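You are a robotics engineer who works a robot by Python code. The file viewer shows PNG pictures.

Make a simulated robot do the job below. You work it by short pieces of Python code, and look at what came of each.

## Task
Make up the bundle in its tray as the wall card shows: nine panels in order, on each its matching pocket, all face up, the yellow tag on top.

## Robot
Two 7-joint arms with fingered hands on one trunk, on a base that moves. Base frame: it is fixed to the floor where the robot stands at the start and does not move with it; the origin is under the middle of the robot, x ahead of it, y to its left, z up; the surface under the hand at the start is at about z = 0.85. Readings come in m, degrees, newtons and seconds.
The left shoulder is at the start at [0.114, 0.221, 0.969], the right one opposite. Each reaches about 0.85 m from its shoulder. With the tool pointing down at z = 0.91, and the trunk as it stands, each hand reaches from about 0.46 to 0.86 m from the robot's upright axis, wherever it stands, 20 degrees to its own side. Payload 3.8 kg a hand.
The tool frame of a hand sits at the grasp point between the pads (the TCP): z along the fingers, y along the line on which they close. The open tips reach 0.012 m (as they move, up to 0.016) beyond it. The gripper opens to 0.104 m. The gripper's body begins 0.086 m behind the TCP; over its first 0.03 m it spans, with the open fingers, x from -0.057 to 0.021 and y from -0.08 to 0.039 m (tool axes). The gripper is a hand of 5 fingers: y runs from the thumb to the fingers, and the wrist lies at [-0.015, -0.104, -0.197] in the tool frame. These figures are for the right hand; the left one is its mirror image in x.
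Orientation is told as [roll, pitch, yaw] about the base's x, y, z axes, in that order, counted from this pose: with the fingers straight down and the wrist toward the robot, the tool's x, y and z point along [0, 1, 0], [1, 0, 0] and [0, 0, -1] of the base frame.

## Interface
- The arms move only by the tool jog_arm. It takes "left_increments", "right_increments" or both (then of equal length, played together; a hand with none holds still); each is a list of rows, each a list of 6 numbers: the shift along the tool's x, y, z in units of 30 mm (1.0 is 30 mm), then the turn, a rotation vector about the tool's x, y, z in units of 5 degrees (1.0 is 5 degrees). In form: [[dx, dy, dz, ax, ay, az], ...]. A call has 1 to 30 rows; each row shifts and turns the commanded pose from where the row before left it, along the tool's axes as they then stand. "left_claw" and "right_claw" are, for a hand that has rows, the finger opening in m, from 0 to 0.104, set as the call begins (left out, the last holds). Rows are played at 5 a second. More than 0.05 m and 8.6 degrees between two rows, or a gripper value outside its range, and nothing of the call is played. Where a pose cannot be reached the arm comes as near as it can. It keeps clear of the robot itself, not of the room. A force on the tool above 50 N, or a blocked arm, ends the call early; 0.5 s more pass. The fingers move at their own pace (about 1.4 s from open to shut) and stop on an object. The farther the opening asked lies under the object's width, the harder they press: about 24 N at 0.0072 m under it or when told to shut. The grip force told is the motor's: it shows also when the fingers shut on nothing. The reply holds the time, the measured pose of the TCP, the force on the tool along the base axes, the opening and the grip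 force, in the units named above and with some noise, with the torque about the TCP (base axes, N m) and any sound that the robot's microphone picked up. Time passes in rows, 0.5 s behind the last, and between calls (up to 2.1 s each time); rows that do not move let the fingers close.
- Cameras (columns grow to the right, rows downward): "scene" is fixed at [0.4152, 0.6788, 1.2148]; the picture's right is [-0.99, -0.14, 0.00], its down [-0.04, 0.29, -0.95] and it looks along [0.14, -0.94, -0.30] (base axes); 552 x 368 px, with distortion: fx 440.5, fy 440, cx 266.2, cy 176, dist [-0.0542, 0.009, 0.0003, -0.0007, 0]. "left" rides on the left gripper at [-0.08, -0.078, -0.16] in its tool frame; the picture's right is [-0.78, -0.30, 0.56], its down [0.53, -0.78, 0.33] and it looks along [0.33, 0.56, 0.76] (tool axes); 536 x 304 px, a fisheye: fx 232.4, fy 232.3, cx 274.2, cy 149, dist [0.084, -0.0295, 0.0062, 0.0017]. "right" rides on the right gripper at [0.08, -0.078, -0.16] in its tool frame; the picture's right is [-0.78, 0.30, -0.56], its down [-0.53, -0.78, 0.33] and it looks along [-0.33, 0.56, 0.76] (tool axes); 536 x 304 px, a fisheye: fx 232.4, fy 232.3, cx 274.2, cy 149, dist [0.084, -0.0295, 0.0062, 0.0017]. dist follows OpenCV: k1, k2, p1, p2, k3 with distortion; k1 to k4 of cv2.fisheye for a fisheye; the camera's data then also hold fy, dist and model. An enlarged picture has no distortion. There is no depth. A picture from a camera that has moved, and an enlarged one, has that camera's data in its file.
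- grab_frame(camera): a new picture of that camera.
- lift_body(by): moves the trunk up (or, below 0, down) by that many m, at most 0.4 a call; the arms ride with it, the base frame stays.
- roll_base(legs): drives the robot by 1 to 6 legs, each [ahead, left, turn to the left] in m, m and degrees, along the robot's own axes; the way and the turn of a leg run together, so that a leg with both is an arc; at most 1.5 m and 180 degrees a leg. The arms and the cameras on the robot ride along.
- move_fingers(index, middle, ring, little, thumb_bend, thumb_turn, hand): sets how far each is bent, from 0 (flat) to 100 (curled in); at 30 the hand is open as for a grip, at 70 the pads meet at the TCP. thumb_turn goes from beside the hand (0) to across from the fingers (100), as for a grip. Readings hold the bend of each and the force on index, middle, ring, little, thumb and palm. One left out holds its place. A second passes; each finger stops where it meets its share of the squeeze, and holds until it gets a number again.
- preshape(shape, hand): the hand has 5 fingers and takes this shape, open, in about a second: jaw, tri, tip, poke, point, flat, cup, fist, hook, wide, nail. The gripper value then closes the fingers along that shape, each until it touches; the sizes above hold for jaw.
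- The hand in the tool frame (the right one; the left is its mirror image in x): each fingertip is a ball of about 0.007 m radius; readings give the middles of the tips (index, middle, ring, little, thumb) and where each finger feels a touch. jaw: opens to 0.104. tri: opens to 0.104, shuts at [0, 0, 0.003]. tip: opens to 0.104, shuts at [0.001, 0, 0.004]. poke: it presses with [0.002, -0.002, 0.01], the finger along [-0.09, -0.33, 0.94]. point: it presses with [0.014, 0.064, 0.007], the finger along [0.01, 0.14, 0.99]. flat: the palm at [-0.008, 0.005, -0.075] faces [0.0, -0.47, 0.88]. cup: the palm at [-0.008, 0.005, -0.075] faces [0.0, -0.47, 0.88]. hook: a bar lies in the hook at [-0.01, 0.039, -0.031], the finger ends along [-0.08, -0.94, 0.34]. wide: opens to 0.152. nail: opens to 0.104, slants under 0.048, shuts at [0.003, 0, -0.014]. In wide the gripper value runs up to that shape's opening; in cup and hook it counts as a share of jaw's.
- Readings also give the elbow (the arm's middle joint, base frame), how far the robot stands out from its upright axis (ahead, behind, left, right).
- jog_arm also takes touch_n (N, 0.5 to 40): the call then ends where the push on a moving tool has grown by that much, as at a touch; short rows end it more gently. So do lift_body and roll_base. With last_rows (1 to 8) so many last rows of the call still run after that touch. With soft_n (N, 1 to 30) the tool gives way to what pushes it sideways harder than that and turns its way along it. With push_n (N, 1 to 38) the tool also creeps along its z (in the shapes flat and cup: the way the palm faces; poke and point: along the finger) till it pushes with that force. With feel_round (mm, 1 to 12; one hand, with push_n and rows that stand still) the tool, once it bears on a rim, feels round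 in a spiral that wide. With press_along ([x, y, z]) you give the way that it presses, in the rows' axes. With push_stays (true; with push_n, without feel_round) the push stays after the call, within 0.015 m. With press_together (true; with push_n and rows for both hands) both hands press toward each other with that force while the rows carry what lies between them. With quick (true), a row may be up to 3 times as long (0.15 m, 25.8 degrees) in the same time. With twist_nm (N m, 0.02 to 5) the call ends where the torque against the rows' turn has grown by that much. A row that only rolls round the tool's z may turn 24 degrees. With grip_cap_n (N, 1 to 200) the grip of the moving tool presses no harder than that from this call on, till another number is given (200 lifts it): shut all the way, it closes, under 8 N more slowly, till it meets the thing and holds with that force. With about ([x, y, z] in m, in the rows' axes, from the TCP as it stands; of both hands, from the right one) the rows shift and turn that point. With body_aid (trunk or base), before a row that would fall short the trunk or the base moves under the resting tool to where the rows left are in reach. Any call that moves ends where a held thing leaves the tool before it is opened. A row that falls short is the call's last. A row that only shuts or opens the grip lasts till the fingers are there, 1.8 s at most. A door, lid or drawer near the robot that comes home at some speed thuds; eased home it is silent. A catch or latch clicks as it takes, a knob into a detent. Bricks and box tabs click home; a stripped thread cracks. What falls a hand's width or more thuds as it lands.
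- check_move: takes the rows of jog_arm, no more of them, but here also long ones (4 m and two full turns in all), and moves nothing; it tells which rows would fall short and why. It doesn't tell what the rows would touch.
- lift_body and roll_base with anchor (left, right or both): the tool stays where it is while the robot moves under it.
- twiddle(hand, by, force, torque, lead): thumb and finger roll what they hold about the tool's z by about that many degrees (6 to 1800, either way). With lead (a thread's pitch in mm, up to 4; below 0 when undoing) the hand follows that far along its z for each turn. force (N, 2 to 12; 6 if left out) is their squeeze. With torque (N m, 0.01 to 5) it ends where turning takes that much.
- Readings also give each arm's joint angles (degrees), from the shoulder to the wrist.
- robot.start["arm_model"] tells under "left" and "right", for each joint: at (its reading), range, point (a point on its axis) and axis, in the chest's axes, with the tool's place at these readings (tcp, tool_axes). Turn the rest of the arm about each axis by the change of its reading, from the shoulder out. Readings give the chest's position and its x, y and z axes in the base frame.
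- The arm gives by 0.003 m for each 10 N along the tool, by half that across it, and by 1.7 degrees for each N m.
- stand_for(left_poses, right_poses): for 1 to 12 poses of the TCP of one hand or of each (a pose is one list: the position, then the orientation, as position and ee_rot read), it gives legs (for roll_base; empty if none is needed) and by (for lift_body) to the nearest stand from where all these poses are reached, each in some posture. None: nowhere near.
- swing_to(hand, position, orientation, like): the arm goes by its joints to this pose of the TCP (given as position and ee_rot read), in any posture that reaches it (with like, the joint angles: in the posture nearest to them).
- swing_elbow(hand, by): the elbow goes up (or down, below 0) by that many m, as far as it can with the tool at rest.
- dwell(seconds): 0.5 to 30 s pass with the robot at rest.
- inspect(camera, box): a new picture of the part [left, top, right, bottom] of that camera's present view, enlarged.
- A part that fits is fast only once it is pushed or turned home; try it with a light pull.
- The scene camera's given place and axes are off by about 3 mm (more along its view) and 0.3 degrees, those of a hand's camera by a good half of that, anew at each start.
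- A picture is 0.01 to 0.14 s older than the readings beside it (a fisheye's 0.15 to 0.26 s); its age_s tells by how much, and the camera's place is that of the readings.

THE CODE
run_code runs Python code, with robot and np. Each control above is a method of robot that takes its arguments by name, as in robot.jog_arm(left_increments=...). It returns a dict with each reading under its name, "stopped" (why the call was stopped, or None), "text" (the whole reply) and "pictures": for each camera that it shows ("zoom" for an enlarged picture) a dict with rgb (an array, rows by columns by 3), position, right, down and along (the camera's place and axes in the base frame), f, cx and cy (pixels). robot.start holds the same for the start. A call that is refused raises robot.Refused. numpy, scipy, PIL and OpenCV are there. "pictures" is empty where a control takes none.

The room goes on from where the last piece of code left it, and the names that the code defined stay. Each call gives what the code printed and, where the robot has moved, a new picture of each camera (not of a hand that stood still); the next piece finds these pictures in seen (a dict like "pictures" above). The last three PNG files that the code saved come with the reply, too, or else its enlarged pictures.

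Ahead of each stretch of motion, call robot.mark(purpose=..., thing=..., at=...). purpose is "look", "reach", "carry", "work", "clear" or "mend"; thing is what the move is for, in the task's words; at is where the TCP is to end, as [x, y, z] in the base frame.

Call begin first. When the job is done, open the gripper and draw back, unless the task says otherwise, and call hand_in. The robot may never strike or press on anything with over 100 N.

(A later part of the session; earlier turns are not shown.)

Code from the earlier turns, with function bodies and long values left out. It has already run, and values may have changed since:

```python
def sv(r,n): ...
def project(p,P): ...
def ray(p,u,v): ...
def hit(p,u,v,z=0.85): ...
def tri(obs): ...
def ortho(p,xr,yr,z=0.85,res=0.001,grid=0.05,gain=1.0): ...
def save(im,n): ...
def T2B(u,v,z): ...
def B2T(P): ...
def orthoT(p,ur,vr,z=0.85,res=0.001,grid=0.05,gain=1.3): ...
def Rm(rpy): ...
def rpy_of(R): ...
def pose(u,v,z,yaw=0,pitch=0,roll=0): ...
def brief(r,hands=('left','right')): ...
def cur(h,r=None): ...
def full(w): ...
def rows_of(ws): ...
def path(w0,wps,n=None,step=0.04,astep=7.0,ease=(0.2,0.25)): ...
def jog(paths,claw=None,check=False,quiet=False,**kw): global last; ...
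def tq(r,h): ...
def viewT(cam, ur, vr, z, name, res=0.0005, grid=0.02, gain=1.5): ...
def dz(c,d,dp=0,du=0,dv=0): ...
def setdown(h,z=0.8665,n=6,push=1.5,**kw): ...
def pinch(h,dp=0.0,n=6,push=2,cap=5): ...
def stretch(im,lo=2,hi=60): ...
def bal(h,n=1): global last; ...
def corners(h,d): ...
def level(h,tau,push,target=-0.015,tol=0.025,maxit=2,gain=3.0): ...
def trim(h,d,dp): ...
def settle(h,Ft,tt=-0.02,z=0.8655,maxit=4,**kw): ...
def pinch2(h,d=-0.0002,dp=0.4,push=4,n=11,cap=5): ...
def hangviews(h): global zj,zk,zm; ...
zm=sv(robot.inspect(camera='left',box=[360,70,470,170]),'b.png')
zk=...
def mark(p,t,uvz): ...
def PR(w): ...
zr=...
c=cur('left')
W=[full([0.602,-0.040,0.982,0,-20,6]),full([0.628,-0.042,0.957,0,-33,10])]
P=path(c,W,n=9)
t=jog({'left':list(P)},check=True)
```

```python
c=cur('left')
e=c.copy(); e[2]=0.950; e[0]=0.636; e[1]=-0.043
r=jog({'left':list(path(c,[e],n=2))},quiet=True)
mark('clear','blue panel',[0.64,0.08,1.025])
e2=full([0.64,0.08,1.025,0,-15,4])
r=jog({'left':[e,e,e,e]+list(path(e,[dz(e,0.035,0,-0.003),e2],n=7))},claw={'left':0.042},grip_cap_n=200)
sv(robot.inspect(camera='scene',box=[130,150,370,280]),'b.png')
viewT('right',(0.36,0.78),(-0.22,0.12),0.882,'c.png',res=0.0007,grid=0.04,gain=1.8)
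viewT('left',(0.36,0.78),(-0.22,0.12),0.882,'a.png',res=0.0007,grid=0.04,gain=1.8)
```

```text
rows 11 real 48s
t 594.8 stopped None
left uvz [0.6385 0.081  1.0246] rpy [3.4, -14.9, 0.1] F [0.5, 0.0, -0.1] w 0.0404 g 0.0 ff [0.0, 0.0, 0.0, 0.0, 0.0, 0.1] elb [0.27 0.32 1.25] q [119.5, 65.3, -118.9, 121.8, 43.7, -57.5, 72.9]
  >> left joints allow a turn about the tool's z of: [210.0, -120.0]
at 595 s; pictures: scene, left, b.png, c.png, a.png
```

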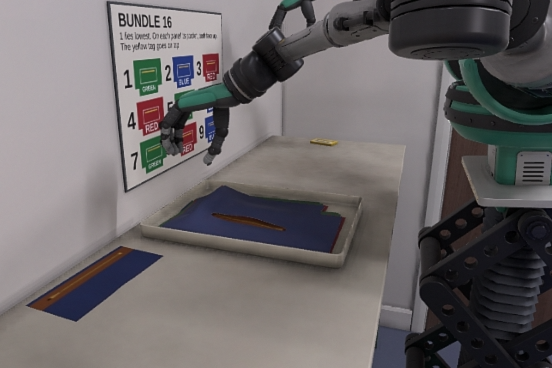

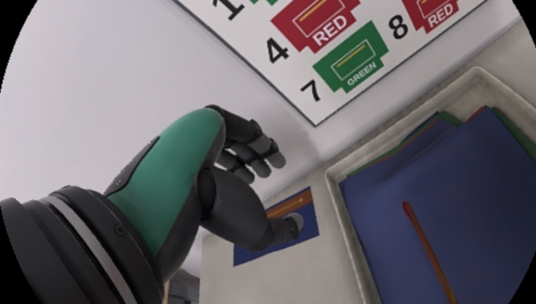

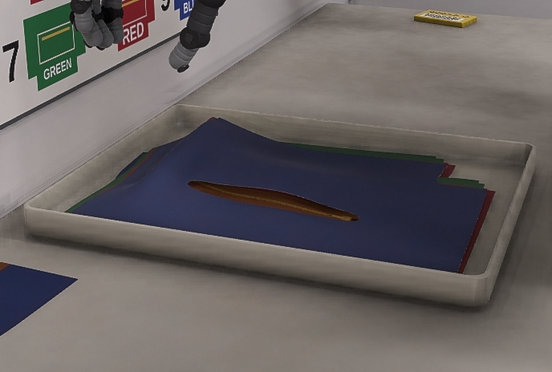

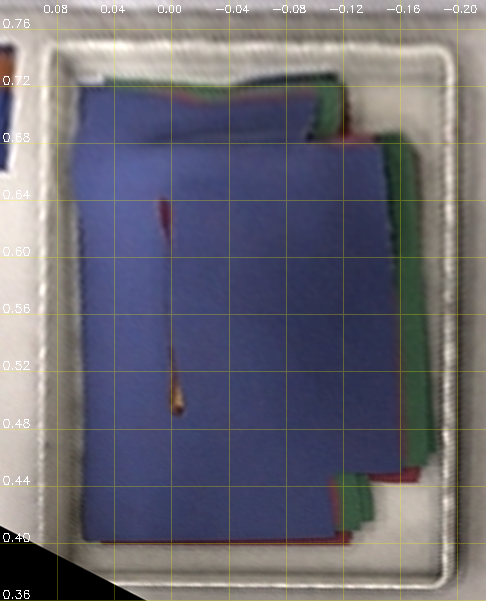

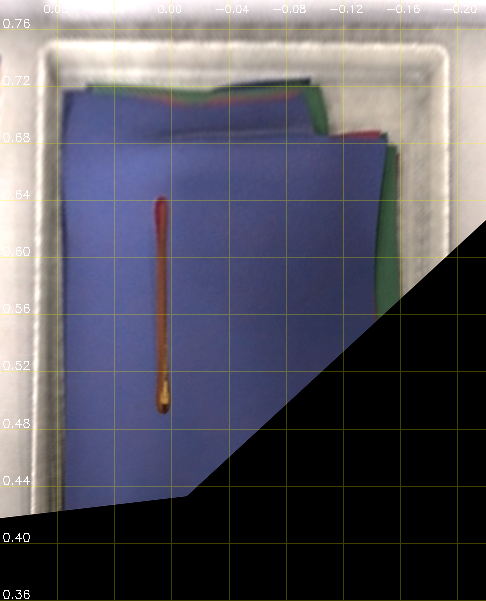

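```python
c=cur('left')
e=full([0.720,0.235,0.877,-4.5,-0.3,0])
mark('reach','blue pocket',[0.722,0.235,0.862])
P=path(c,[full([0.695,0.20,0.958,-2,-5,1]),e],n=10)
r=jog({'left':list(P)+[e]},claw={'left':0.037})
c=cur('left')
e=full([0.7215,0.235,0.8635,-4.5,-0.3,0])
r=jog({'left':list(path(c,[e],n=3))+[e]*6},push_n=3.0)
tq(r,'left'); print(cur('left')); t,F=bal('left')
viewT('left',(0.64,0.80),(0.10,0.38),0.853,'b.png',res=0.0005,grid=0.02,gain=2.0)
```

```text
rows 11 real 15s
t 597.2 stopped None
left uvz [0.7212 0.2338 0.8773] rpy [0.5, -0.3, -4.6] F [-0.7, 0.8, -0.5] w 0.0363 g 0.1 ff [0.0, 0.1, 0.0, 0.0, 0.1, 0.0] elb [0.32 0.3  1.2 ] q [100.7, 55.8, -121.5, 72.9, 89.8, -29.2, 17.3]
  >> left joints allow a turn about the tool's z of: [0.0, 0.0]
rows 9 real 16s
t 599.5 stopped None
left uvz [0.7223 0.234  0.8624] rpy [-0.2, -0.2, -4.6] F [0.2, -0.2, 4.3] w 0.038 g 0.2 ff [0.1, 0.1, 0.0, 0.0, 0.0, 0.1] elb [0.32 0.29 1.2 ] q [97.7, 54.8, -120.4, 70.6, 91.7, -27.5, 15.3]
  >> left_mean force: [-0.19, -0.07, 3.36]
  >> right_mean force: [0.06, 0.05, 0.01]
  >> left joints allow a turn about the tool's z of: [0.0, 0.0]
  tau(uvz) [ 0.002 -0.01  -0.02 ] F(uvz) [ 0.23 -0.16  4.3 ] tips [[25.5, 3.5], [25.7, 3.4], [-26.9, 2.8]]
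[ 0.72231803  0.23395935  0.8624     -4.6        -0.2        -0.2       ]
tau_v [np.float64(-0.01), np.float64(-0.002)] Fz [4.3, 4.34] pitch -0.1
at 600 s; pictures: scene, left, b.png
```

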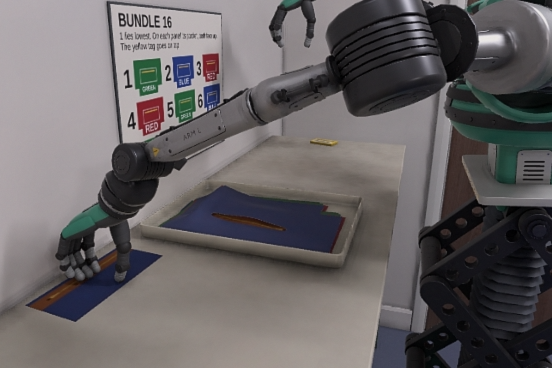

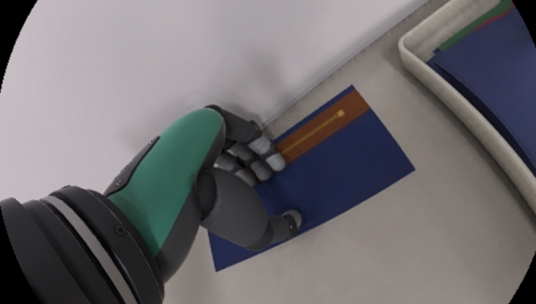

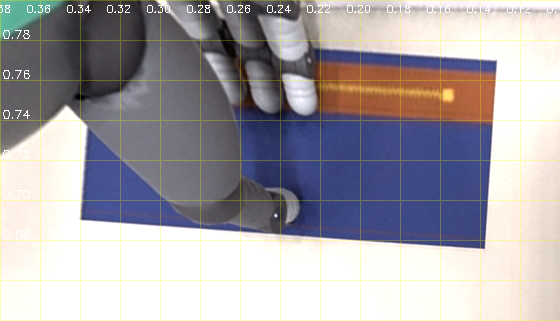

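```python
c=cur('left')
r=jog({'left':[c]*8},claw={'left':0.0},grip_cap_n=5,push_n=3.3)
tq(r,'left'); print(cur('left'))
viewT('left',(0.64,0.80),(0.10,0.38),0.853,'a.png',res=0.0005,grid=0.02,gain=2.0)
sv(robot.inspect(camera='scene',box=[10,230,170,337]),'b.png')
```

```text
rows 7 real 16s
t 602.0 stopped None
left uvz [0.7214 0.2346 0.8643] rpy [-0.1, -0.5, -4.4] F [-0.7, -0.5, 5.8] w 0.0002 g 2.7 ff [0.1, 0.1, 0.0, 0.1, 0.0, 0.1] elb [0.32 0.29 1.2 ] q [97.8, 54.9, -120.3, 70.6, 91.7, -27.7, 15.3]
  >> left_mean force: [-0.33, 0.1, 4.0]
  >> right_mean force: [0.01, -0.15, -0.07]
  >> left joints allow a turn about the tool's z of: [0.0, 0.0]
  tau(uvz) [-0.012  0.069  0.04 ] F(uvz) [-0.6  -0.61  5.8 ] tips [[6.0, 4.7], [2.7, 4.7], [-9.7, 3.8]]
[ 0.72139354  0.23461151  0.8643     -4.4        -0.5        -0.1       ]
at 602 s; pictures: scene, left, a.png, b.png
```

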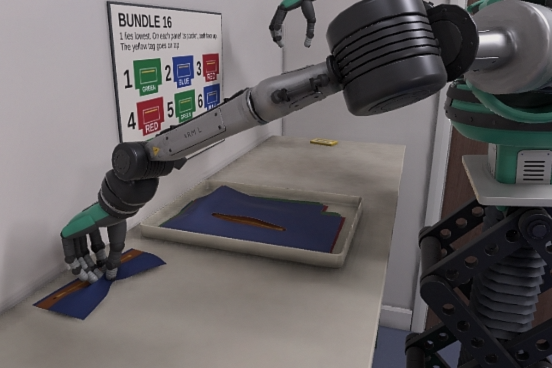

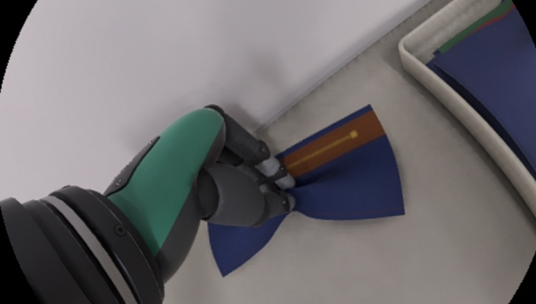

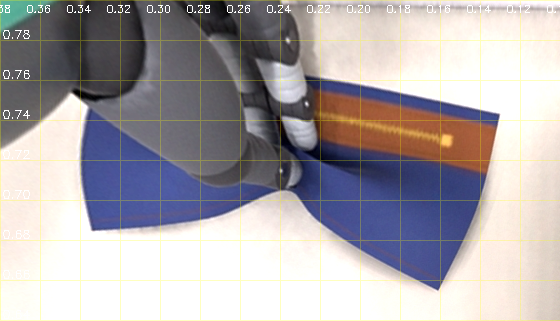

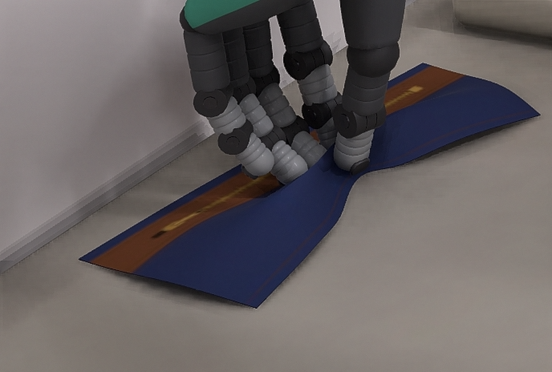

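```python
c=cur('left'); c0=dz(c,-0.0015)
mark('carry','blue pocket',[0.563,-0.028,0.942])
e=full([0.562,-0.020,0.978,93,-12,0])
P=path(c0,[dz(c,0.025,0,-0.002),full([0.708,0.228,0.945,4,0,0]),full([0.665,0.17,0.995,30,0,0]),full([0.595,0.05,1.0,70,-4,0]),e],n=22)
t=jog({'left':list(P)},check=True); print(t[:100])
if t.startswith('every row'):
    r=jog({'left':list(P)+[P[-1]]})
    zs=robot.inspect(camera='scene',box=[190,150,320,237])['pictures']['zoom']; save(zs['rgb'],'a.png')
    zl=robot.inspect(camera='right',box=[20,60,150,190])['pictures']['zoom']; save(np.clip(zl['rgb']*1.7,0,255).astype(np.uint8),'b.png')
    zo=robot.inspect(camera='left',box=[200,90,414,304])['pictures']['zoom']; save(np.clip(zo['rgb']*1.7,0,255).astype(np.uint8),'c.png')
```

```text
every row is in reach
left fingertips at the last pose, as now bent (base frame): [[0.557, -0.11, 0.
rows 23 real 43s
t 607.1 stopped None
left uvz [ 0.5622 -0.0195  0.9747] rpy [0.4, -12.2, 92.9] F [-0.7, 0.3, 0.0] w 0.0002 g 5.2 ff [0.0, 0.0, 0.0, 0.1, 0.1, 0.0] elb [0.41 0.1  1.28] q [114.3, 10.5, -122.8, 88.4, 96.3, -109.9, 160.5]
  >> left joints allow a turn about the tool's z of: [320.0, -30.0]
at 607 s; pictures: scene, left, a.png, b.png, c.png
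```

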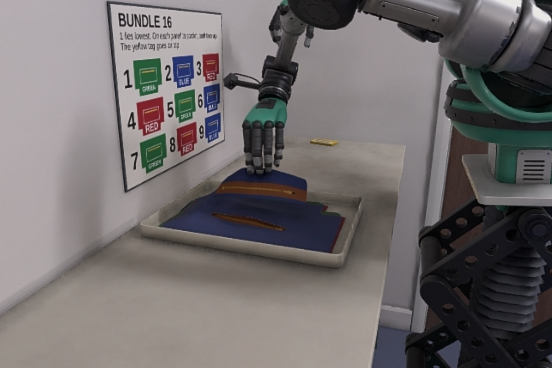

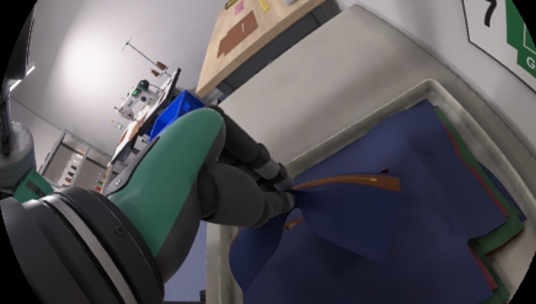

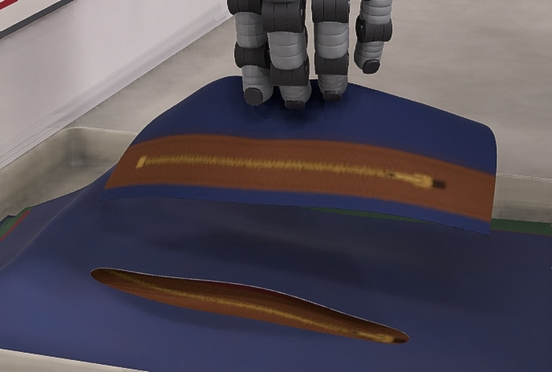

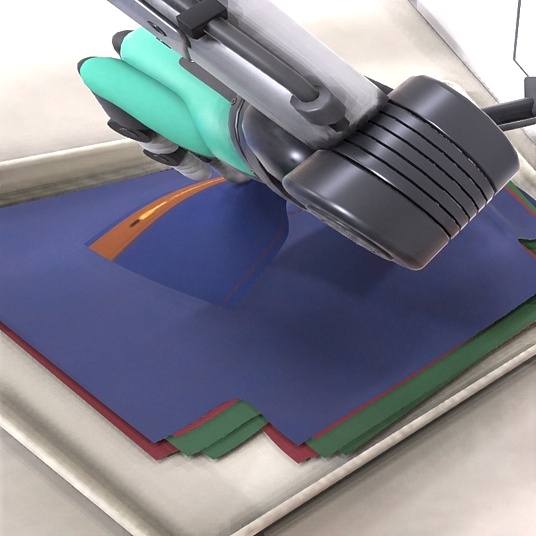

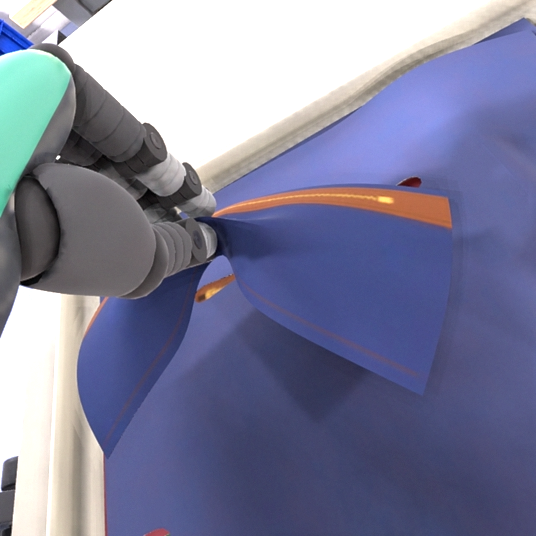

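```python
corners('left',{'zipnear':[(zs,490,235),(zl,83,245)],'zipfar':[(zs,97,202),(zo,446,190)],'backnear':[(zl,232,309),(zo,107,457)],'slitfar':[(zs,91,273),(zo,420,179)]})
print([np.round(B2T(hit(zo,424,394,z_)),3) for z_ in (0.92,0.935,0.95)])
```

```text
zipnear [ 0.458 -0.005  0.922] [-0.105  0.015 -0.052] [0.0015 0.0015]
zipfar [ 0.652 -0.021  0.91 ] [ 0.09  -0.001 -0.065] [0.0012 0.0012]
backnear [ 0.482 -0.084  0.942] [-0.08  -0.064 -0.033] [0.0007 0.0007]
slitfar [0.646 0.003 0.884] [ 0.083  0.023 -0.091] [0.0011 0.0011]
[array([ 0.61, -0.09,  0.92]), array([ 0.613, -0.093,  0.935]), array([ 0.616, -0.095,  0.95 ])]
at 607 s; pictures: none, as the robot has not moved
```

```python
c=cur('left')
for yw,pit,rol in [(100,-17,-4),(100,-15,-2),(99,-13,0),(97,-12,0)]:
    e=full([0.568,-0.026,0.944,yw,pit,rol])
    P=path(c,[e],n=6)
    t=jog({'left':list(P)},check=True); print(yw,pit,rol,t[:200])
    if t.startswith('every row'): break
if t.startswith('every row'):
    r=jog({'left':list(P)+[e]})
    zs=robot.inspect(camera='scene',box=[190,150,320,237])['pictures']['zoom']; save(zs['rgb'],'a.png')
    zl=robot.inspect(camera='right',box=[20,60,150,190])['pictures']['zoom']; save(np.clip(zl['rgb']*1.7,0,255).astype(np.uint8),'b.png')
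    zo=robot.inspect(camera='left',box=[200,90,414,304])['pictures']['zoom']; save(np.clip(zo['rgb']*1.7,0,255).astype(np.uint8),'c.png')
```

```text
100 -17 -4 every row is in reach
left fingertips at the last pose, as now bent (base frame): [[0.561, -0.117, 0.942], [0.544, -0.119, 0.94], [0.528, -0.122, 0.942], [0.511, -0.124, 0.954], [0.554, -0.13, 0.939]]
rows 7 real 13s
t 608.8 stopped None
left uvz [ 0.5685 -0.0276  0.9451] rpy [-4.2, -17.1, 99.7] F [0.6, 1.2, 0.6] w 0.0002 g 4.9 ff [0.0, 0.0, 0.1, 0.0, 0.0, 0.0] elb [0.42 0.06 1.26] q [109.6, 3.2, -126.3, 80.2, 97.1, -111.2, 167.3]
  >> left joints allow a turn about the tool's z of: [330.0, -10.0]
at 609 s; pictures: scene, left, a.png, b.png, c.png
```

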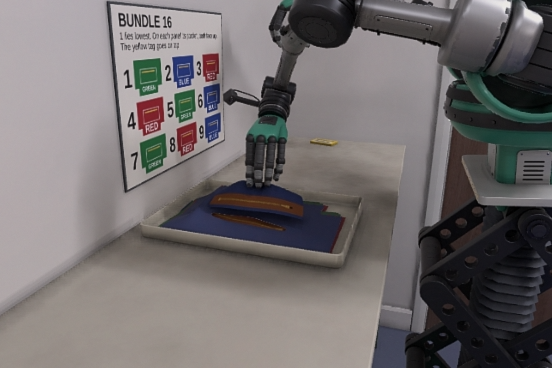

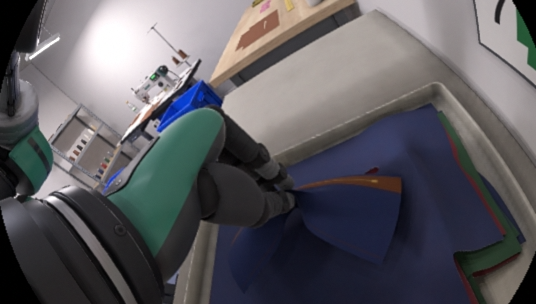

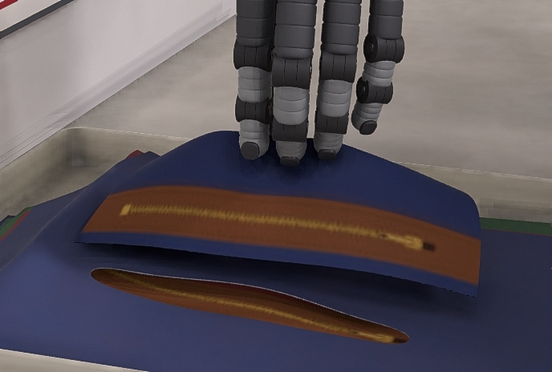

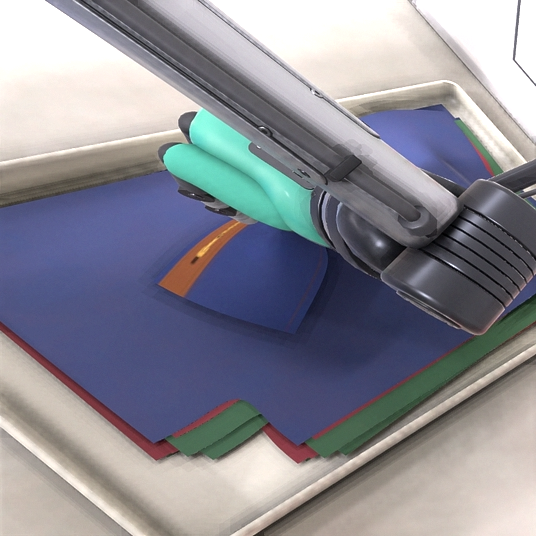

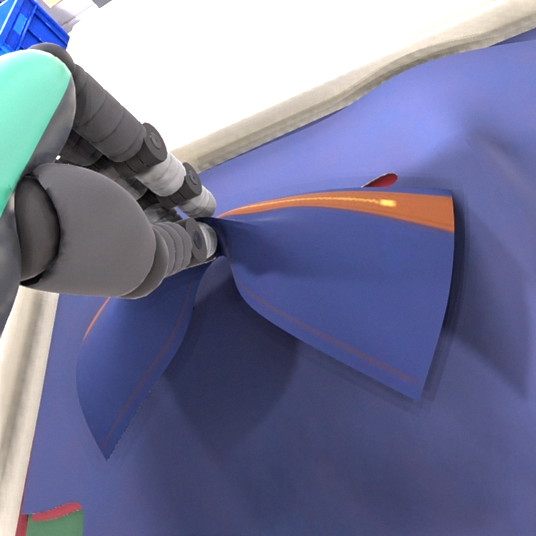

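```python
c=cur('left')
e=full([0.568,-0.026,0.938,99.7,-17,-4])
r=jog({'left':list(path(c,[e],n=2))},quiet=True)
mark('clear','blue pocket',[0.571,0.22,1.30])
e2=full([0.568,0.04,1.03,66,-7,0])
P=[e,e,e,e]+list(path(e,[dz(e,0.025),e2],n=8))
r=jog({'left':P},claw={'left':0.048},grip_cap_n=200)
sv(robot.inspect(camera='scene',box=[130,150,370,280]),'b.png')
viewT('left',(0.36,0.78),(-0.22,0.12),0.884,'a.png',res=0.0007,grid=0.04,gain=1.8)
viewT('right',(0.44,0.70),(-0.87,-0.68),0.859,'c.png',res=0.0005,grid=0.02,gain=1.4)
```

```text
rows 12 real 38s
t 613.3 stopped None
left uvz [0.566  0.0432 1.0279] rpy [-0.2, -6.8, 66.4] F [-0.3, -0.3, -0.6] w 0.0471 g 0.0 ff [0.1, 0.0, 0.0, 0.1, 0.0, 0.1] elb [0.36 0.2  1.34] q [131.0, 31.1, -126.8, 113.2, 83.0, -97.0, 138.2]
  >> left joints allow a turn about the tool's z of: [290.0, -60.0]
at 613 s; pictures: scene, left, b.png, a.png, c.png
```

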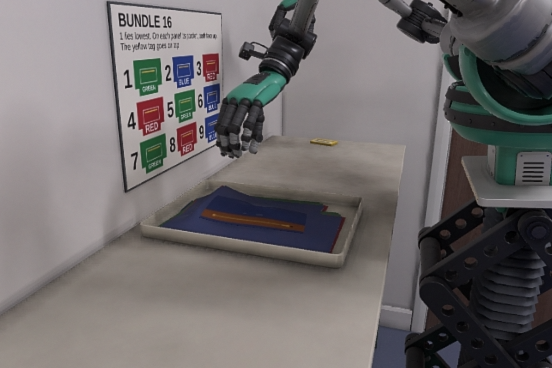

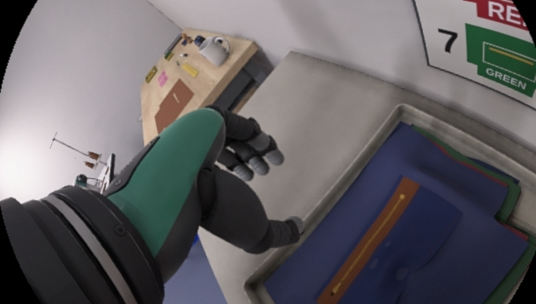

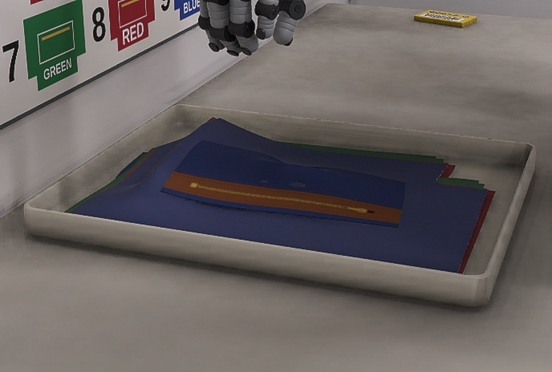

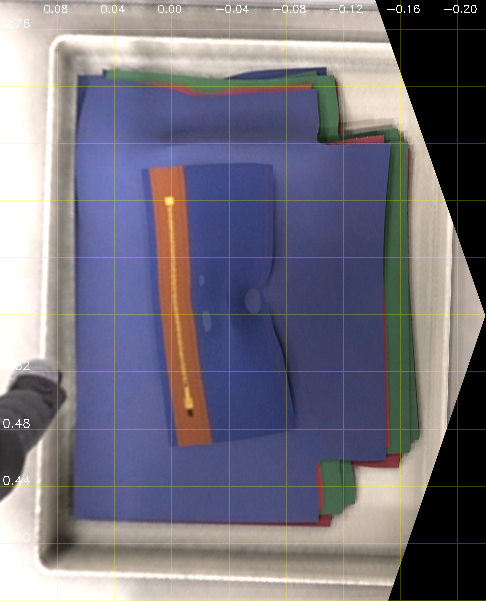

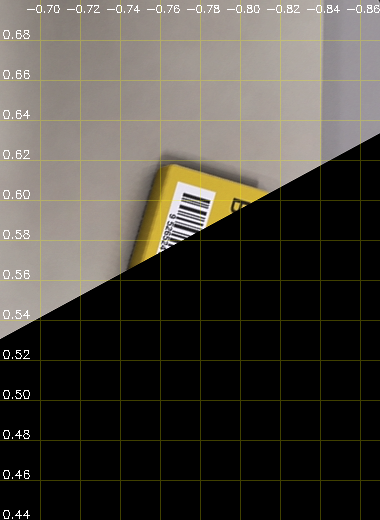

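```python
zs=robot.inspect(camera='scene',box=[255,100,425,213])['pictures']['zoom']; save(np.clip(zs['rgb']*1.4,0,255).astype(np.uint8),'a.png')
zt=robot.inspect(camera='scene',box=[300,128,348,160])['pictures']['zoom']; save(np.clip(zt['rgb']*1.4,0,255).astype(np.uint8),'b.png')
zr=robot.inspect(camera='right',box=[230,170,480,304])['pictures']['zoom']; save(np.clip(zr['rgb']*1.4,0,255).astype(np.uint8),'c.png')
```

```text
at 613 s; pictures: a.png, b.png, c.png
```

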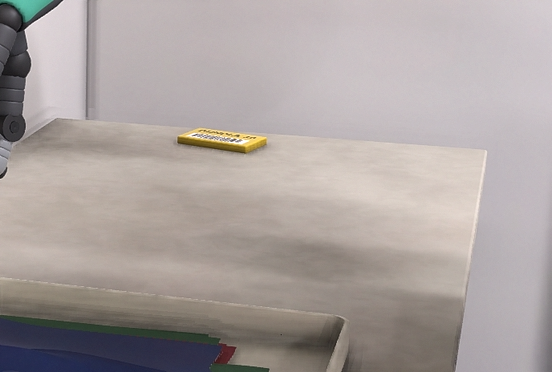

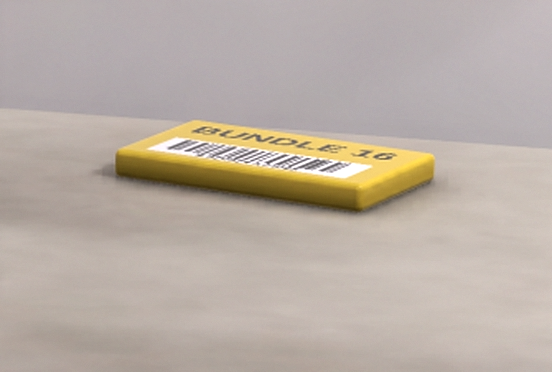

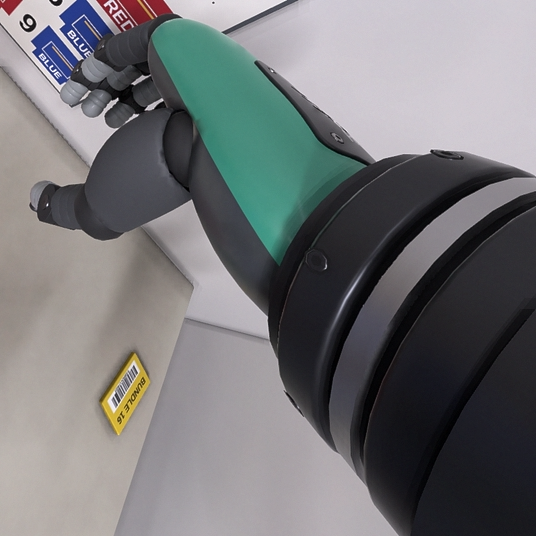

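```python
def onU(pic,x,y,u):
    a=np.array(B2T(hit(pic,x,y,0.0))); o=np.array(B2T(pic['position'])); s=(u-o[0])/(a[0]-o[0]); return np.round(o+s*(a-o),3)
print('post',onU(zs,90,100,0.795),onU(zr,186,318,0.795))
print('table corner',np.round(B2T(hit(zs,55,118,0.851)),3),np.round(B2T(hit(zr,194,287,0.851)),3))
corners('right',{'farL':[(zt,117,151),(zr,134,352)],'farR':[(zt,193,121),(zr,150,380)],'nearR':[(zt,434,155),(zr,119,435)],'nearL':[(zt,360,185),(zr,101,402)]})
```

```text
post [ 0.795 -1.035  0.848] [ 0.795 -1.008  0.713]
table corner [ 0.8   -0.896  0.851] [ 0.784 -0.852  0.851]
farL [ 0.615 -0.752  0.872] [ 0.04  -0.405 -0.329] [0.0003 0.0003]
farR [ 0.602 -0.8    0.872] [ 0.027 -0.453 -0.328] [0.0005 0.0005]
nearR [ 0.523 -0.78   0.871] [-0.052 -0.432 -0.33 ] [0.0006 0.0006]
nearL [ 0.536 -0.729  0.872] [-0.039 -0.382 -0.329] [0.0003 0.0003]
at 613 s; pictures: none, as the robot has not moved
```

```python
cs=np.array([B2T(hit(zr,x,y,0.859)) for x,y in [(134,352),(150,380),(119,435),(101,402)]]); print(cs.round(3)); tc=cs.mean(0)
d=(cs[0]+cs[1]-cs[2]-cs[3])/2; ang=np.degrees(np.arctan2(d[1],d[0])); print(tc,ang,np.linalg.norm(d),np.linalg.norm(cs[0]-cs[1]))
cl=cur('left'); cr=cur('right')
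el=full([0.571,0.22,1.30,-20,0,0])
er=full([tc[0]+0.0015,tc[1]+0.006,0.895,ang,0,0])
mark('reach','yellow tag',[er[0],er[1],0.863])
Pl=path(cl,[el],n=18)
Pr=path(cr,[full([0.57,-0.72,1.0,-11,0,0]),er],n=18)
t=jog({'left':list(Pl),'right':list(Pr)},check=True); print(t[:300])
if t.startswith('every row'):
    r=jog({'left':list(Pl)+[el],'right':list(Pr)+[er]},claw={'right':0.104})
    viewT('right',(0.48,0.66),(-0.86,-0.68),0.859,'a.png',res=0.0003,grid=0.02,gain=1.4)
    sv(robot.inspect(camera='scene',box=[295,115,355,155]),'b.png')
```

```text
[[ 0.618 -0.764  0.859]
 [ 0.605 -0.813  0.859]
 [ 0.524 -0.791  0.859]
 [ 0.538 -0.741  0.859]]
[ 0.57137187 -0.77731112  0.859     ] -15.711482383907953 0.08357417680849147 0.050874294920199216
every row is in reach
left fingertips at the last pose, as now bent (base frame): [[0.625, 0.096, 1.299], [0.633, 0.111, 1.299], [0.642, 0.124, 1.303], [0.652, 0.137, 1.315], [0.573, 0.133, 1.3]]
right fingertips at the last pose, as now bent (base frame): [[0.462, -0.866, 0.891], [0.454, -0.881, 0.
rows 19 real 29s
t 617.4 stopped None
left uvz [0.5708 0.217  1.3023] rpy [-0.1, 0.0, -20.0] F [0.1, -0.1, 0.4] w 0.0471 g 0.0 ff [0.0, 0.1, 0.0, 0.0, 0.0, 0.1] elb [0.22 0.33 1.31] q [147.2, 67.9, -105.1, 85.0, 107.9, -87.9, -0.2]
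right uvz [ 0.5729 -0.7714  0.8971] rpy [-0.1, 0.2, -15.9] F [-0.7, 0.2, -0.8] w 0.0985 g 0.0 ff [0.1, 0.0, 0.0, 0.0, 0.0, 0.0] elb [ 0.17 -0.66  1.19] q [81.5, 89.3, -94.5, 77.7, 89.6, -35.8, 6.4]
  >> left joints allow a turn about the tool's z of: [70.0, -120.0]
  >> right joints allow a turn about the tool's z of: [130.0, -60.0]
at 617 s; pictures: scene, right, left, a.png, b.png
```

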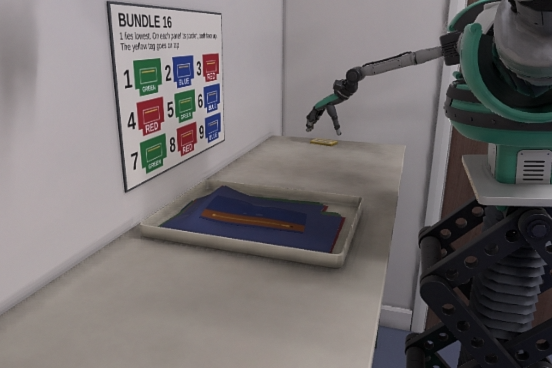

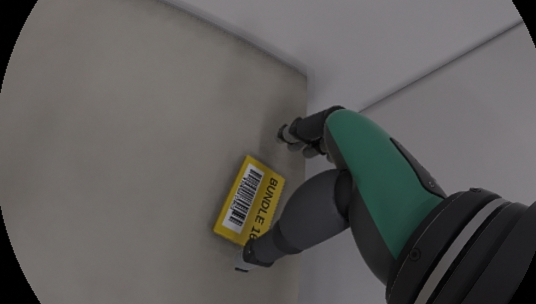

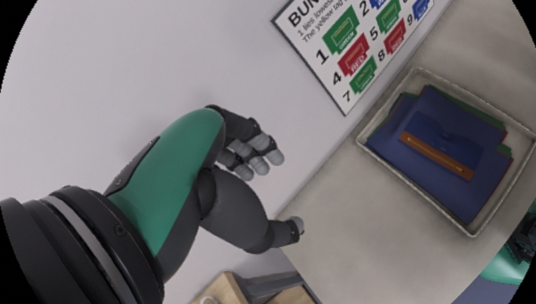

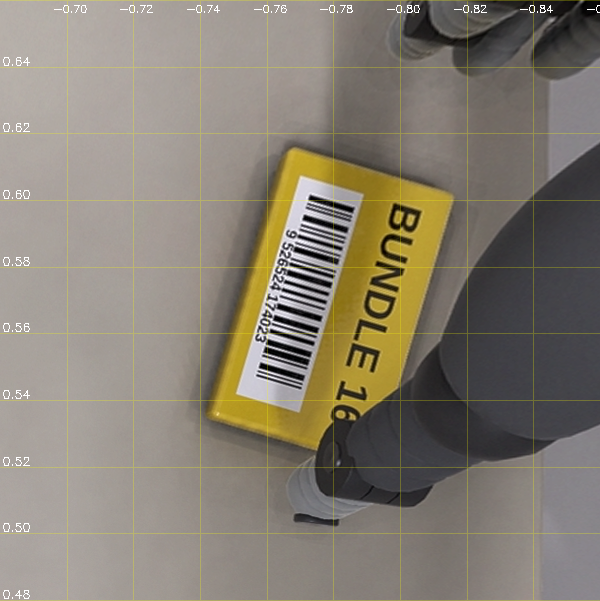

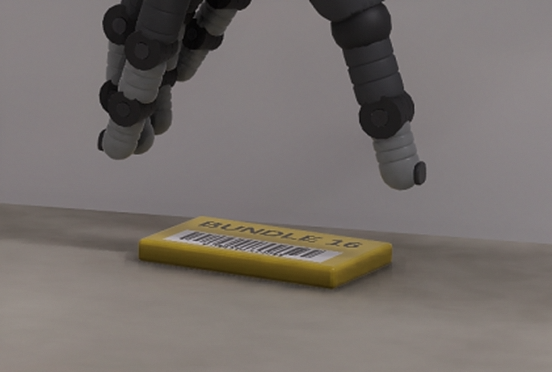

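```python
c=cur('right')
e=full([0.570,-0.774,0.8635,-15.8,0,0])
P=path(c,[e],n=5)
r=jog({'right':list(P)+[e]*3},push_n=1.0)
tq(r,'right'); print(cur('right'))
viewT('right',(0.48,0.66),(-0.86,-0.68),0.859,'a.png',res=0.0003,grid=0.02,gain=1.4)
sv(robot.inspect(camera='scene',box=[295,120,355,160]),'b.png')
```

```text
rows 8 real 12s
t 619.1 stopped None
right uvz [ 0.5691 -0.775   0.8619] rpy [0.1, -0.2, -15.8] F [-0.3, -0.3, -0.2] w 0.0985 g 0.1 ff [0.0, 1.0, 0.0, 0.0, 0.1, 0.1] elb [ 0.18 -0.67  1.19] q [77.5, 87.2, -96.6, 74.9, 92.8, -29.5, 4.7]
  >> left_mean force: [0.03, -0.23, -0.09]
  >> right_mean force: [-0.31, 0.2, 0.96]
  >> right_touch: [-, [-0.009, 0.0613, 0.0129], -, -, -]
  >> right joints allow a turn about the tool's z of: [0.0, 0.0]
  tau(uvz) [-0.024 -0.095  0.01 ] F(uvz) [-0.24 -0.35 -0.2 ] tips [[56.9, 3.6], [59.1, 4.3], [-59.1, 1.5]]
[  0.56912374  -0.77503918   0.8619     -15.8         -0.2
   0.1       ]
at 619 s; pictures: scene, right, a.png, b.png
```

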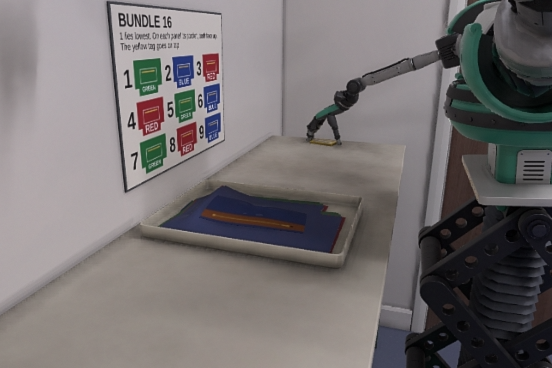

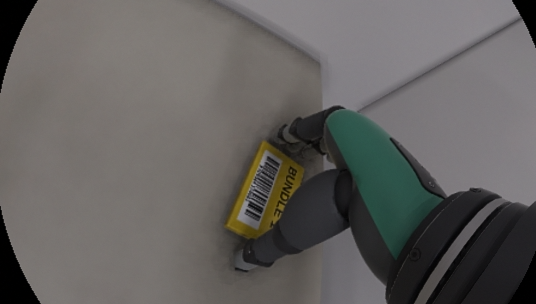

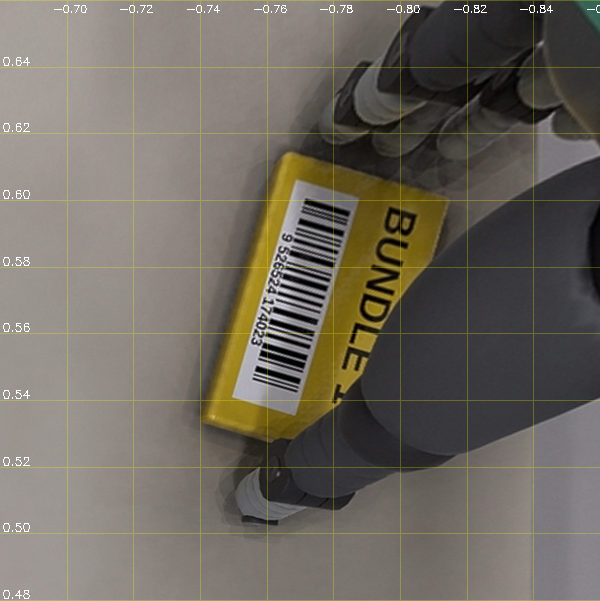

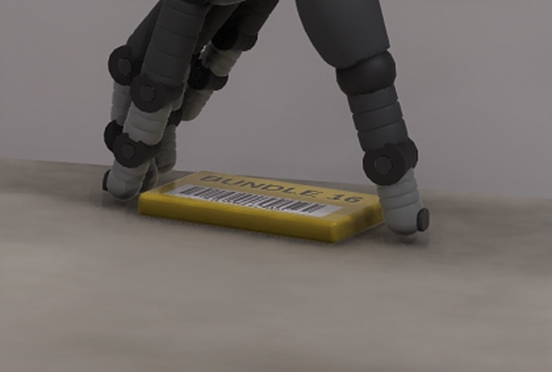

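```python
c=cur('right')
e=dz(c,-0.001,-1.0)
r=jog({'right':[c,e,e]},quiet=True); tq(r,'right')
c=cur('right')
r=jog({'right':[c]*6},claw={'right':0.07},grip_cap_n=8,push_n=1.5)
tq(r,'right'); print(cur('right')); print(r['text'][r['text'].find('right_position'):][:900])
viewT('right',(0.48,0.66),(-0.86,-0.68),0.859,'a.png',res=0.0003,grid=0.02,gain=1.4)
sv(robot.inspect(camera='scene',box=[295,120,355,160]),'b.png')
```

```text
tau(uvz) [ 0.012 -0.069 -0.04 ] F(uvz) [-0.64 -0.41  1.6 ] tips [[56.9, 3.6], [58.7, 3.2], [-60.1, 1.3]]
rows 5 real 12s
t 621.4 stopped None
right uvz [ 0.5672 -0.7767  0.8619] rpy [-0.2, -0.8, -15.7] F [-0.3, 0.1, 1.2] w 0.0794 g 8.0 ff [4.9, 3.0, 1.2, 0.0, 9.0, 0.1] elb [ 0.18 -0.66  1.19] q [77.3, 87.6, -96.7, 75.3, 92.3, -28.6, 5.1]
  >> left_mean force: [0.23, -0.07, 0.17]
  >> right_mean force: [-0.25, -0.11, 2.32]
  >> right_touch: [[0.005, 0.0413, 0.0039], [-0.0097, 0.0427, 0.0058], [-0.0274, 0.0412, 0.0032], -, [0.0001, -0.0443, 0.002]]
  >> right joints allow a turn about the tool's z of: [0.0, 0.0]
  tau(uvz) [-0.003  0.02  -0.04 ] F(uvz) [-0.31  0.05  1.2 ] tips [[46.3, 4.1], [47.1, 4.1], [-49.2, 3.5]]
[  0.56717712  -0.77669467   0.8619     -15.7         -0.8
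  -0.2       ]
right_position: [0.4267, -0.8619, 0.8619]
right_ee_rot: [-0.2, -0.8, -25.5]
right_contact_force: [-0.3, 0.1, 1.2]
right_mean force: [-0.25, -0.11, 2.32]
right_wrist_torque: [0.0, 0.02, -0.04]
right_gripper_width: 0.0794
right_grasp_force: 8.0
right_shape: jaw
right_bend: [40.0, 40.0, 40.0, 45.0, 39.0, 98.0]
right_finger forces: [4.9, 3.0, 1.2, 0.0, 9.0, 0.1]
right_fingertips: [[0.006, 0.0463, 0.0041], [-0.01, 0.0471, 0.0041], [-0.0274, 0.0458, 0.0004], [-0.0428, 0.0418, -0.0118], [-0.0007, -0.0492, 0.0035]]
right_touch: [[0.005, 0.0413, 0.0039], [-0.0097, 0.0427, 0.0058], [-0.0274, 0.0412, 0.0032], -, [0.0001, -0.0443, 0.002]]
right_joint angles: [77.3, 87.6, -96.7, 75.3, 92.3, -28.6, 5.1]
right_elbow: [0.0604, -0.6852, 1.1859]
right joints allow a turn about the tool's z of: [0.0, 0.0]
trunk travel left (down, up): [-0.277, 0.18]
robot x, y, heading: [0.0706, -0.1675, -9.5]
stands out:
at 621 s; pictures: scene, right, a.png, b.png
```

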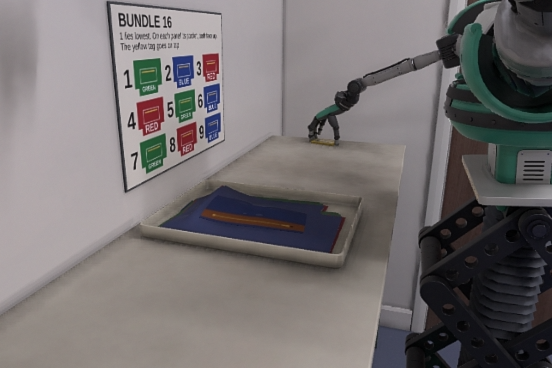

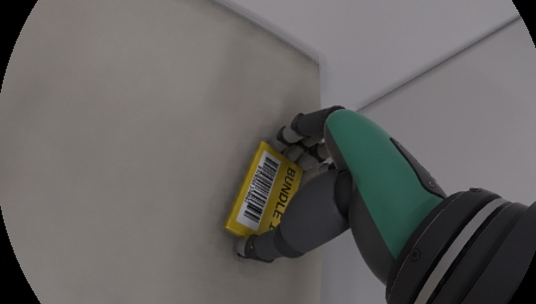

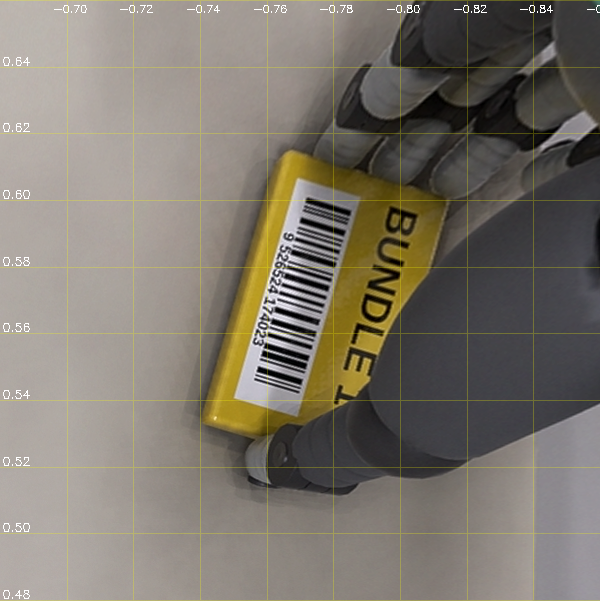

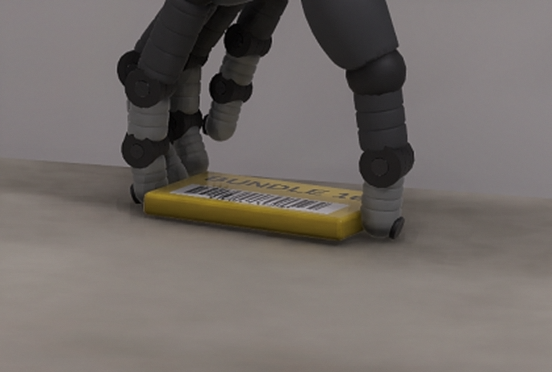

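```python
c=cur('right'); c0=dz(c,-0.0004)
mark('carry','yellow tag',[0.565,-0.028,0.89])
e=dz(c,0.035)
r=jog({'right':list(path(c0,[e],n=5))})
print(r['right_touch'] if 'right_touch' in r else None, r['right_fingertips'])
sv(robot.inspect(camera='scene',box=[295,110,355,150]),'b.png')
zl=robot.inspect(camera='left',box=[385,70,505,190])['pictures']['zoom']; save(np.clip(zl['rgb']*1.8,0,255).astype(np.uint8),'c.png')
zs=robot.inspect(camera='scene',box=[190,170,320,257])['pictures']['zoom']; save(np.clip(zs['rgb']*1.5,0,255).astype(np.uint8),'a.png')
```

```text
rows 5 real 11s
t 622.7 stopped None
right uvz [ 0.5682 -0.7763  0.8968] rpy [-0.1, -0.9, -15.7] F [0.6, 1.3, -0.2] w 0.0792 g 8.1 ff [5.1, 2.3, 0.9, 0.0, 8.5, 0.1] elb [ 0.16 -0.66  1.19] q [79.5, 90.2, -93.3, 78.3, 90.2, -33.9, 5.9]
  >> right_touch: [[0.0059, 0.041, 0.0042], [-0.0111, 0.0407, 0.0036], [-0.0283, 0.0406, 0.0026], -, [0.0, -0.0432, 0.0028]]
  >> right joints allow a turn about the tool's z of: [130.0, 0.0]
[[0.0059, 0.041, 0.0042], [-0.0111, 0.0407, 0.0036], [-0.0283, 0.0406, 0.0026], None, [0.0, -0.0432, 0.0028]] [[0.006, 0.0463, 0.0041], [-0.01, 0.0471, 0.0041], [-0.0274, 0.0458, 0.0004], [-0.0427, 0.0421, -0.0131], [-0.0007, -0.0492, 0.0035]]
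at 623 s; pictures: scene, right, b.png, c.png, a.png
```

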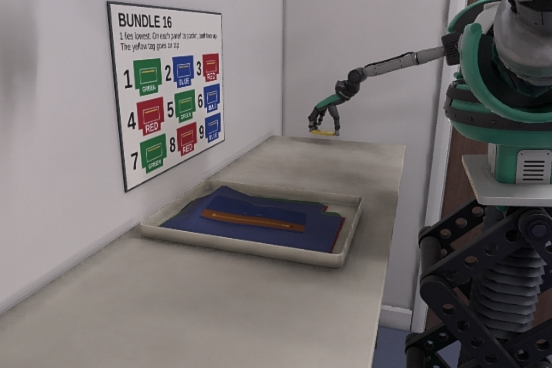

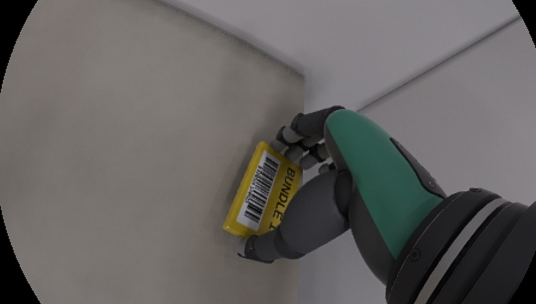

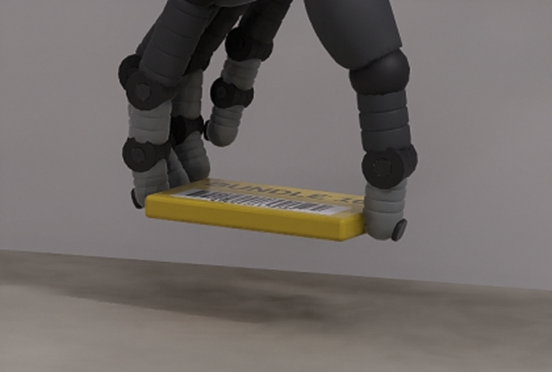

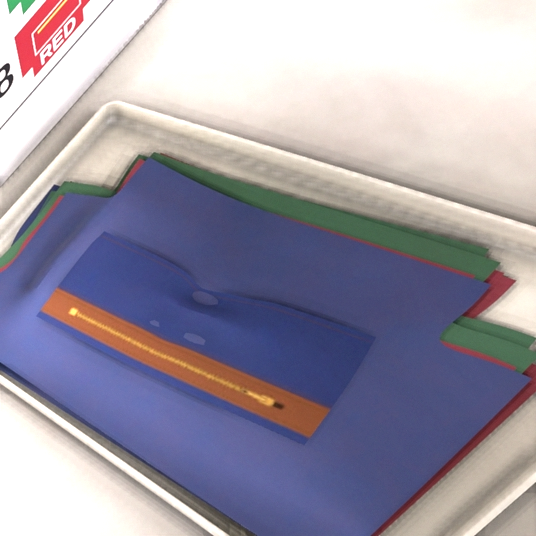

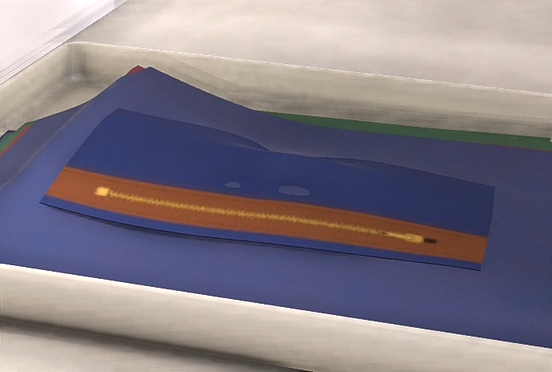

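```python
corners('right',{'zipend':[(zs,103,191),(zl,74,312)],'pull':[(zs,430,241),(zl,278,405)],'spot1':[(zs,293,191),(zl,194,338)],'spot2':[(zs,233,185),(zl,154,323)],'farback':[(zs,118,108),(zl,105,232)],'nearback':[(zs,495,186),(zl,376,337)],'nearzip':[(zs,481,270),(zl,305,443)],'farzip':[(zs,39,203),(zl,38,315)],'tabfar':[(zs,150,68),(zl,150,159)]})
```

```text
zipend [0.64  0.003 0.883] [ 0.072  0.779 -0.014] [0.001 0.001]
pull [ 0.487 -0.013  0.872] [-0.081  0.764 -0.025] [0. 0.]
spot1 [ 0.557 -0.025  0.882] [-0.012  0.751 -0.014] [0.0004 0.0004]
spot2 [ 0.585 -0.021  0.883] [ 0.017  0.755 -0.013] [0.0002 0.0002]
farback [ 0.663 -0.069  0.897] [ 0.095  0.707 -0.   ] [0.0014 0.0014]
nearback [ 0.475 -0.09   0.87 ] [-0.093  0.687 -0.027] [0.0001 0.0001]
nearzip [0.461 0.001 0.867] [-0.108  0.777 -0.029] [0.0002 0.0002]
farzip [0.663 0.021 0.881] [ 0.095  0.798 -0.016] [0.0016 0.0016]
tabfar [ 0.68  -0.149  0.891] [ 0.112  0.628 -0.006] [0.0016 0.0016]
at 623 s; pictures: none, as the robot has not moved
```

```python
c=cur('right')
e=full([0.559,-0.033,0.897,3,-4,0])
P=path(c,[full([0.567,-0.68,0.945,-13,-1,0]),full([0.562,-0.25,0.965,-2,-2,0]),full([0.559,-0.07,0.945,2,-3.5,0]),e],n=25)
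t=jog({'right':list(P)},check=True); print(t[:100])
if t.startswith('every row'):
    r=jog({'right':list(P)+[e]})
    e2=e.copy(); e2[2]=0.8855
    r=jog({'right':list(path(e,[e2],n=4))+[e2,e2]},touch_n=1.5)
    tq(r,'right')
    sv(robot.inspect(camera='scene',box=[190,160,320,247]),'a.png')
    zr=robot.inspect(camera='right',box=[150,80,374,304])['pictures']['zoom']; save(np.clip(zr['rgb']*1.6,0,255).astype(np.uint8),'b.png')
```

```text
every row is in reach
right fingertips at the last pose, as now bent (base frame): [[0.594, -0.128, 
rows 26 real 38s
t 628.0 stopped None
right uvz [ 0.5607 -0.0311  0.8965] rpy [-0.1, -4.5, 2.7] F [0.4, -0.2, -0.6] w 0.0787 g 8.1 ff [5.4, 2.3, 0.6, 0.0, 8.5, 0.0] elb [ 0.42 -0.38  1.12] q [79.8, 7.0, -95.2, 96.0, 32.7, -84.8, 91.9]
  >> right_touch: [[0.0061, 0.0412, 0.0043], [-0.0109, 0.0415, 0.004], [-0.0267, 0.0415, 0.0051], -, [-0.0012, -0.0443, 0.003]]
  >> right joints allow a turn about the tool's z of: [80.0, -160.0]
rows 6 real 27s
t 629.4 stopped None
right uvz [ 0.5611 -0.0332  0.8876] rpy [-0.1, -4.5, 2.8] F [-0.3, -0.1, 0.7] w 0.0788 g 8.0 ff [5.3, 2.3, 0.7, 0.1, 8.5, 0.1] elb [ 0.42 -0.38  1.12] q [78.9, 7.2, -95.8, 95.3, 31.7, -83.7, 92.1]
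  >> left_mean force: [0.15, -0.26, -0.28]
  >> right_mean force: [-0.04, -0.3, 0.04]
  >> right_touch: [[0.0054, 0.0414, 0.0037], [-0.0109, 0.0416, 0.0035], [-0.0269, 0.0416, 0.0046], -, [-0.0013, -0.0441, 0.0037]]
  >> right joints allow a turn about the tool's z of: [80.0, -160.0]
  tau(uvz) [ 0.017 -0.038  0.   ] F(uvz) [-0.28 -0.15  0.7 ] tips [[46.3, 4.1], [47.1, 4.1], [-48.6, 3.5]]
at 629 s; pictures: scene, right, a.png, b.png
```

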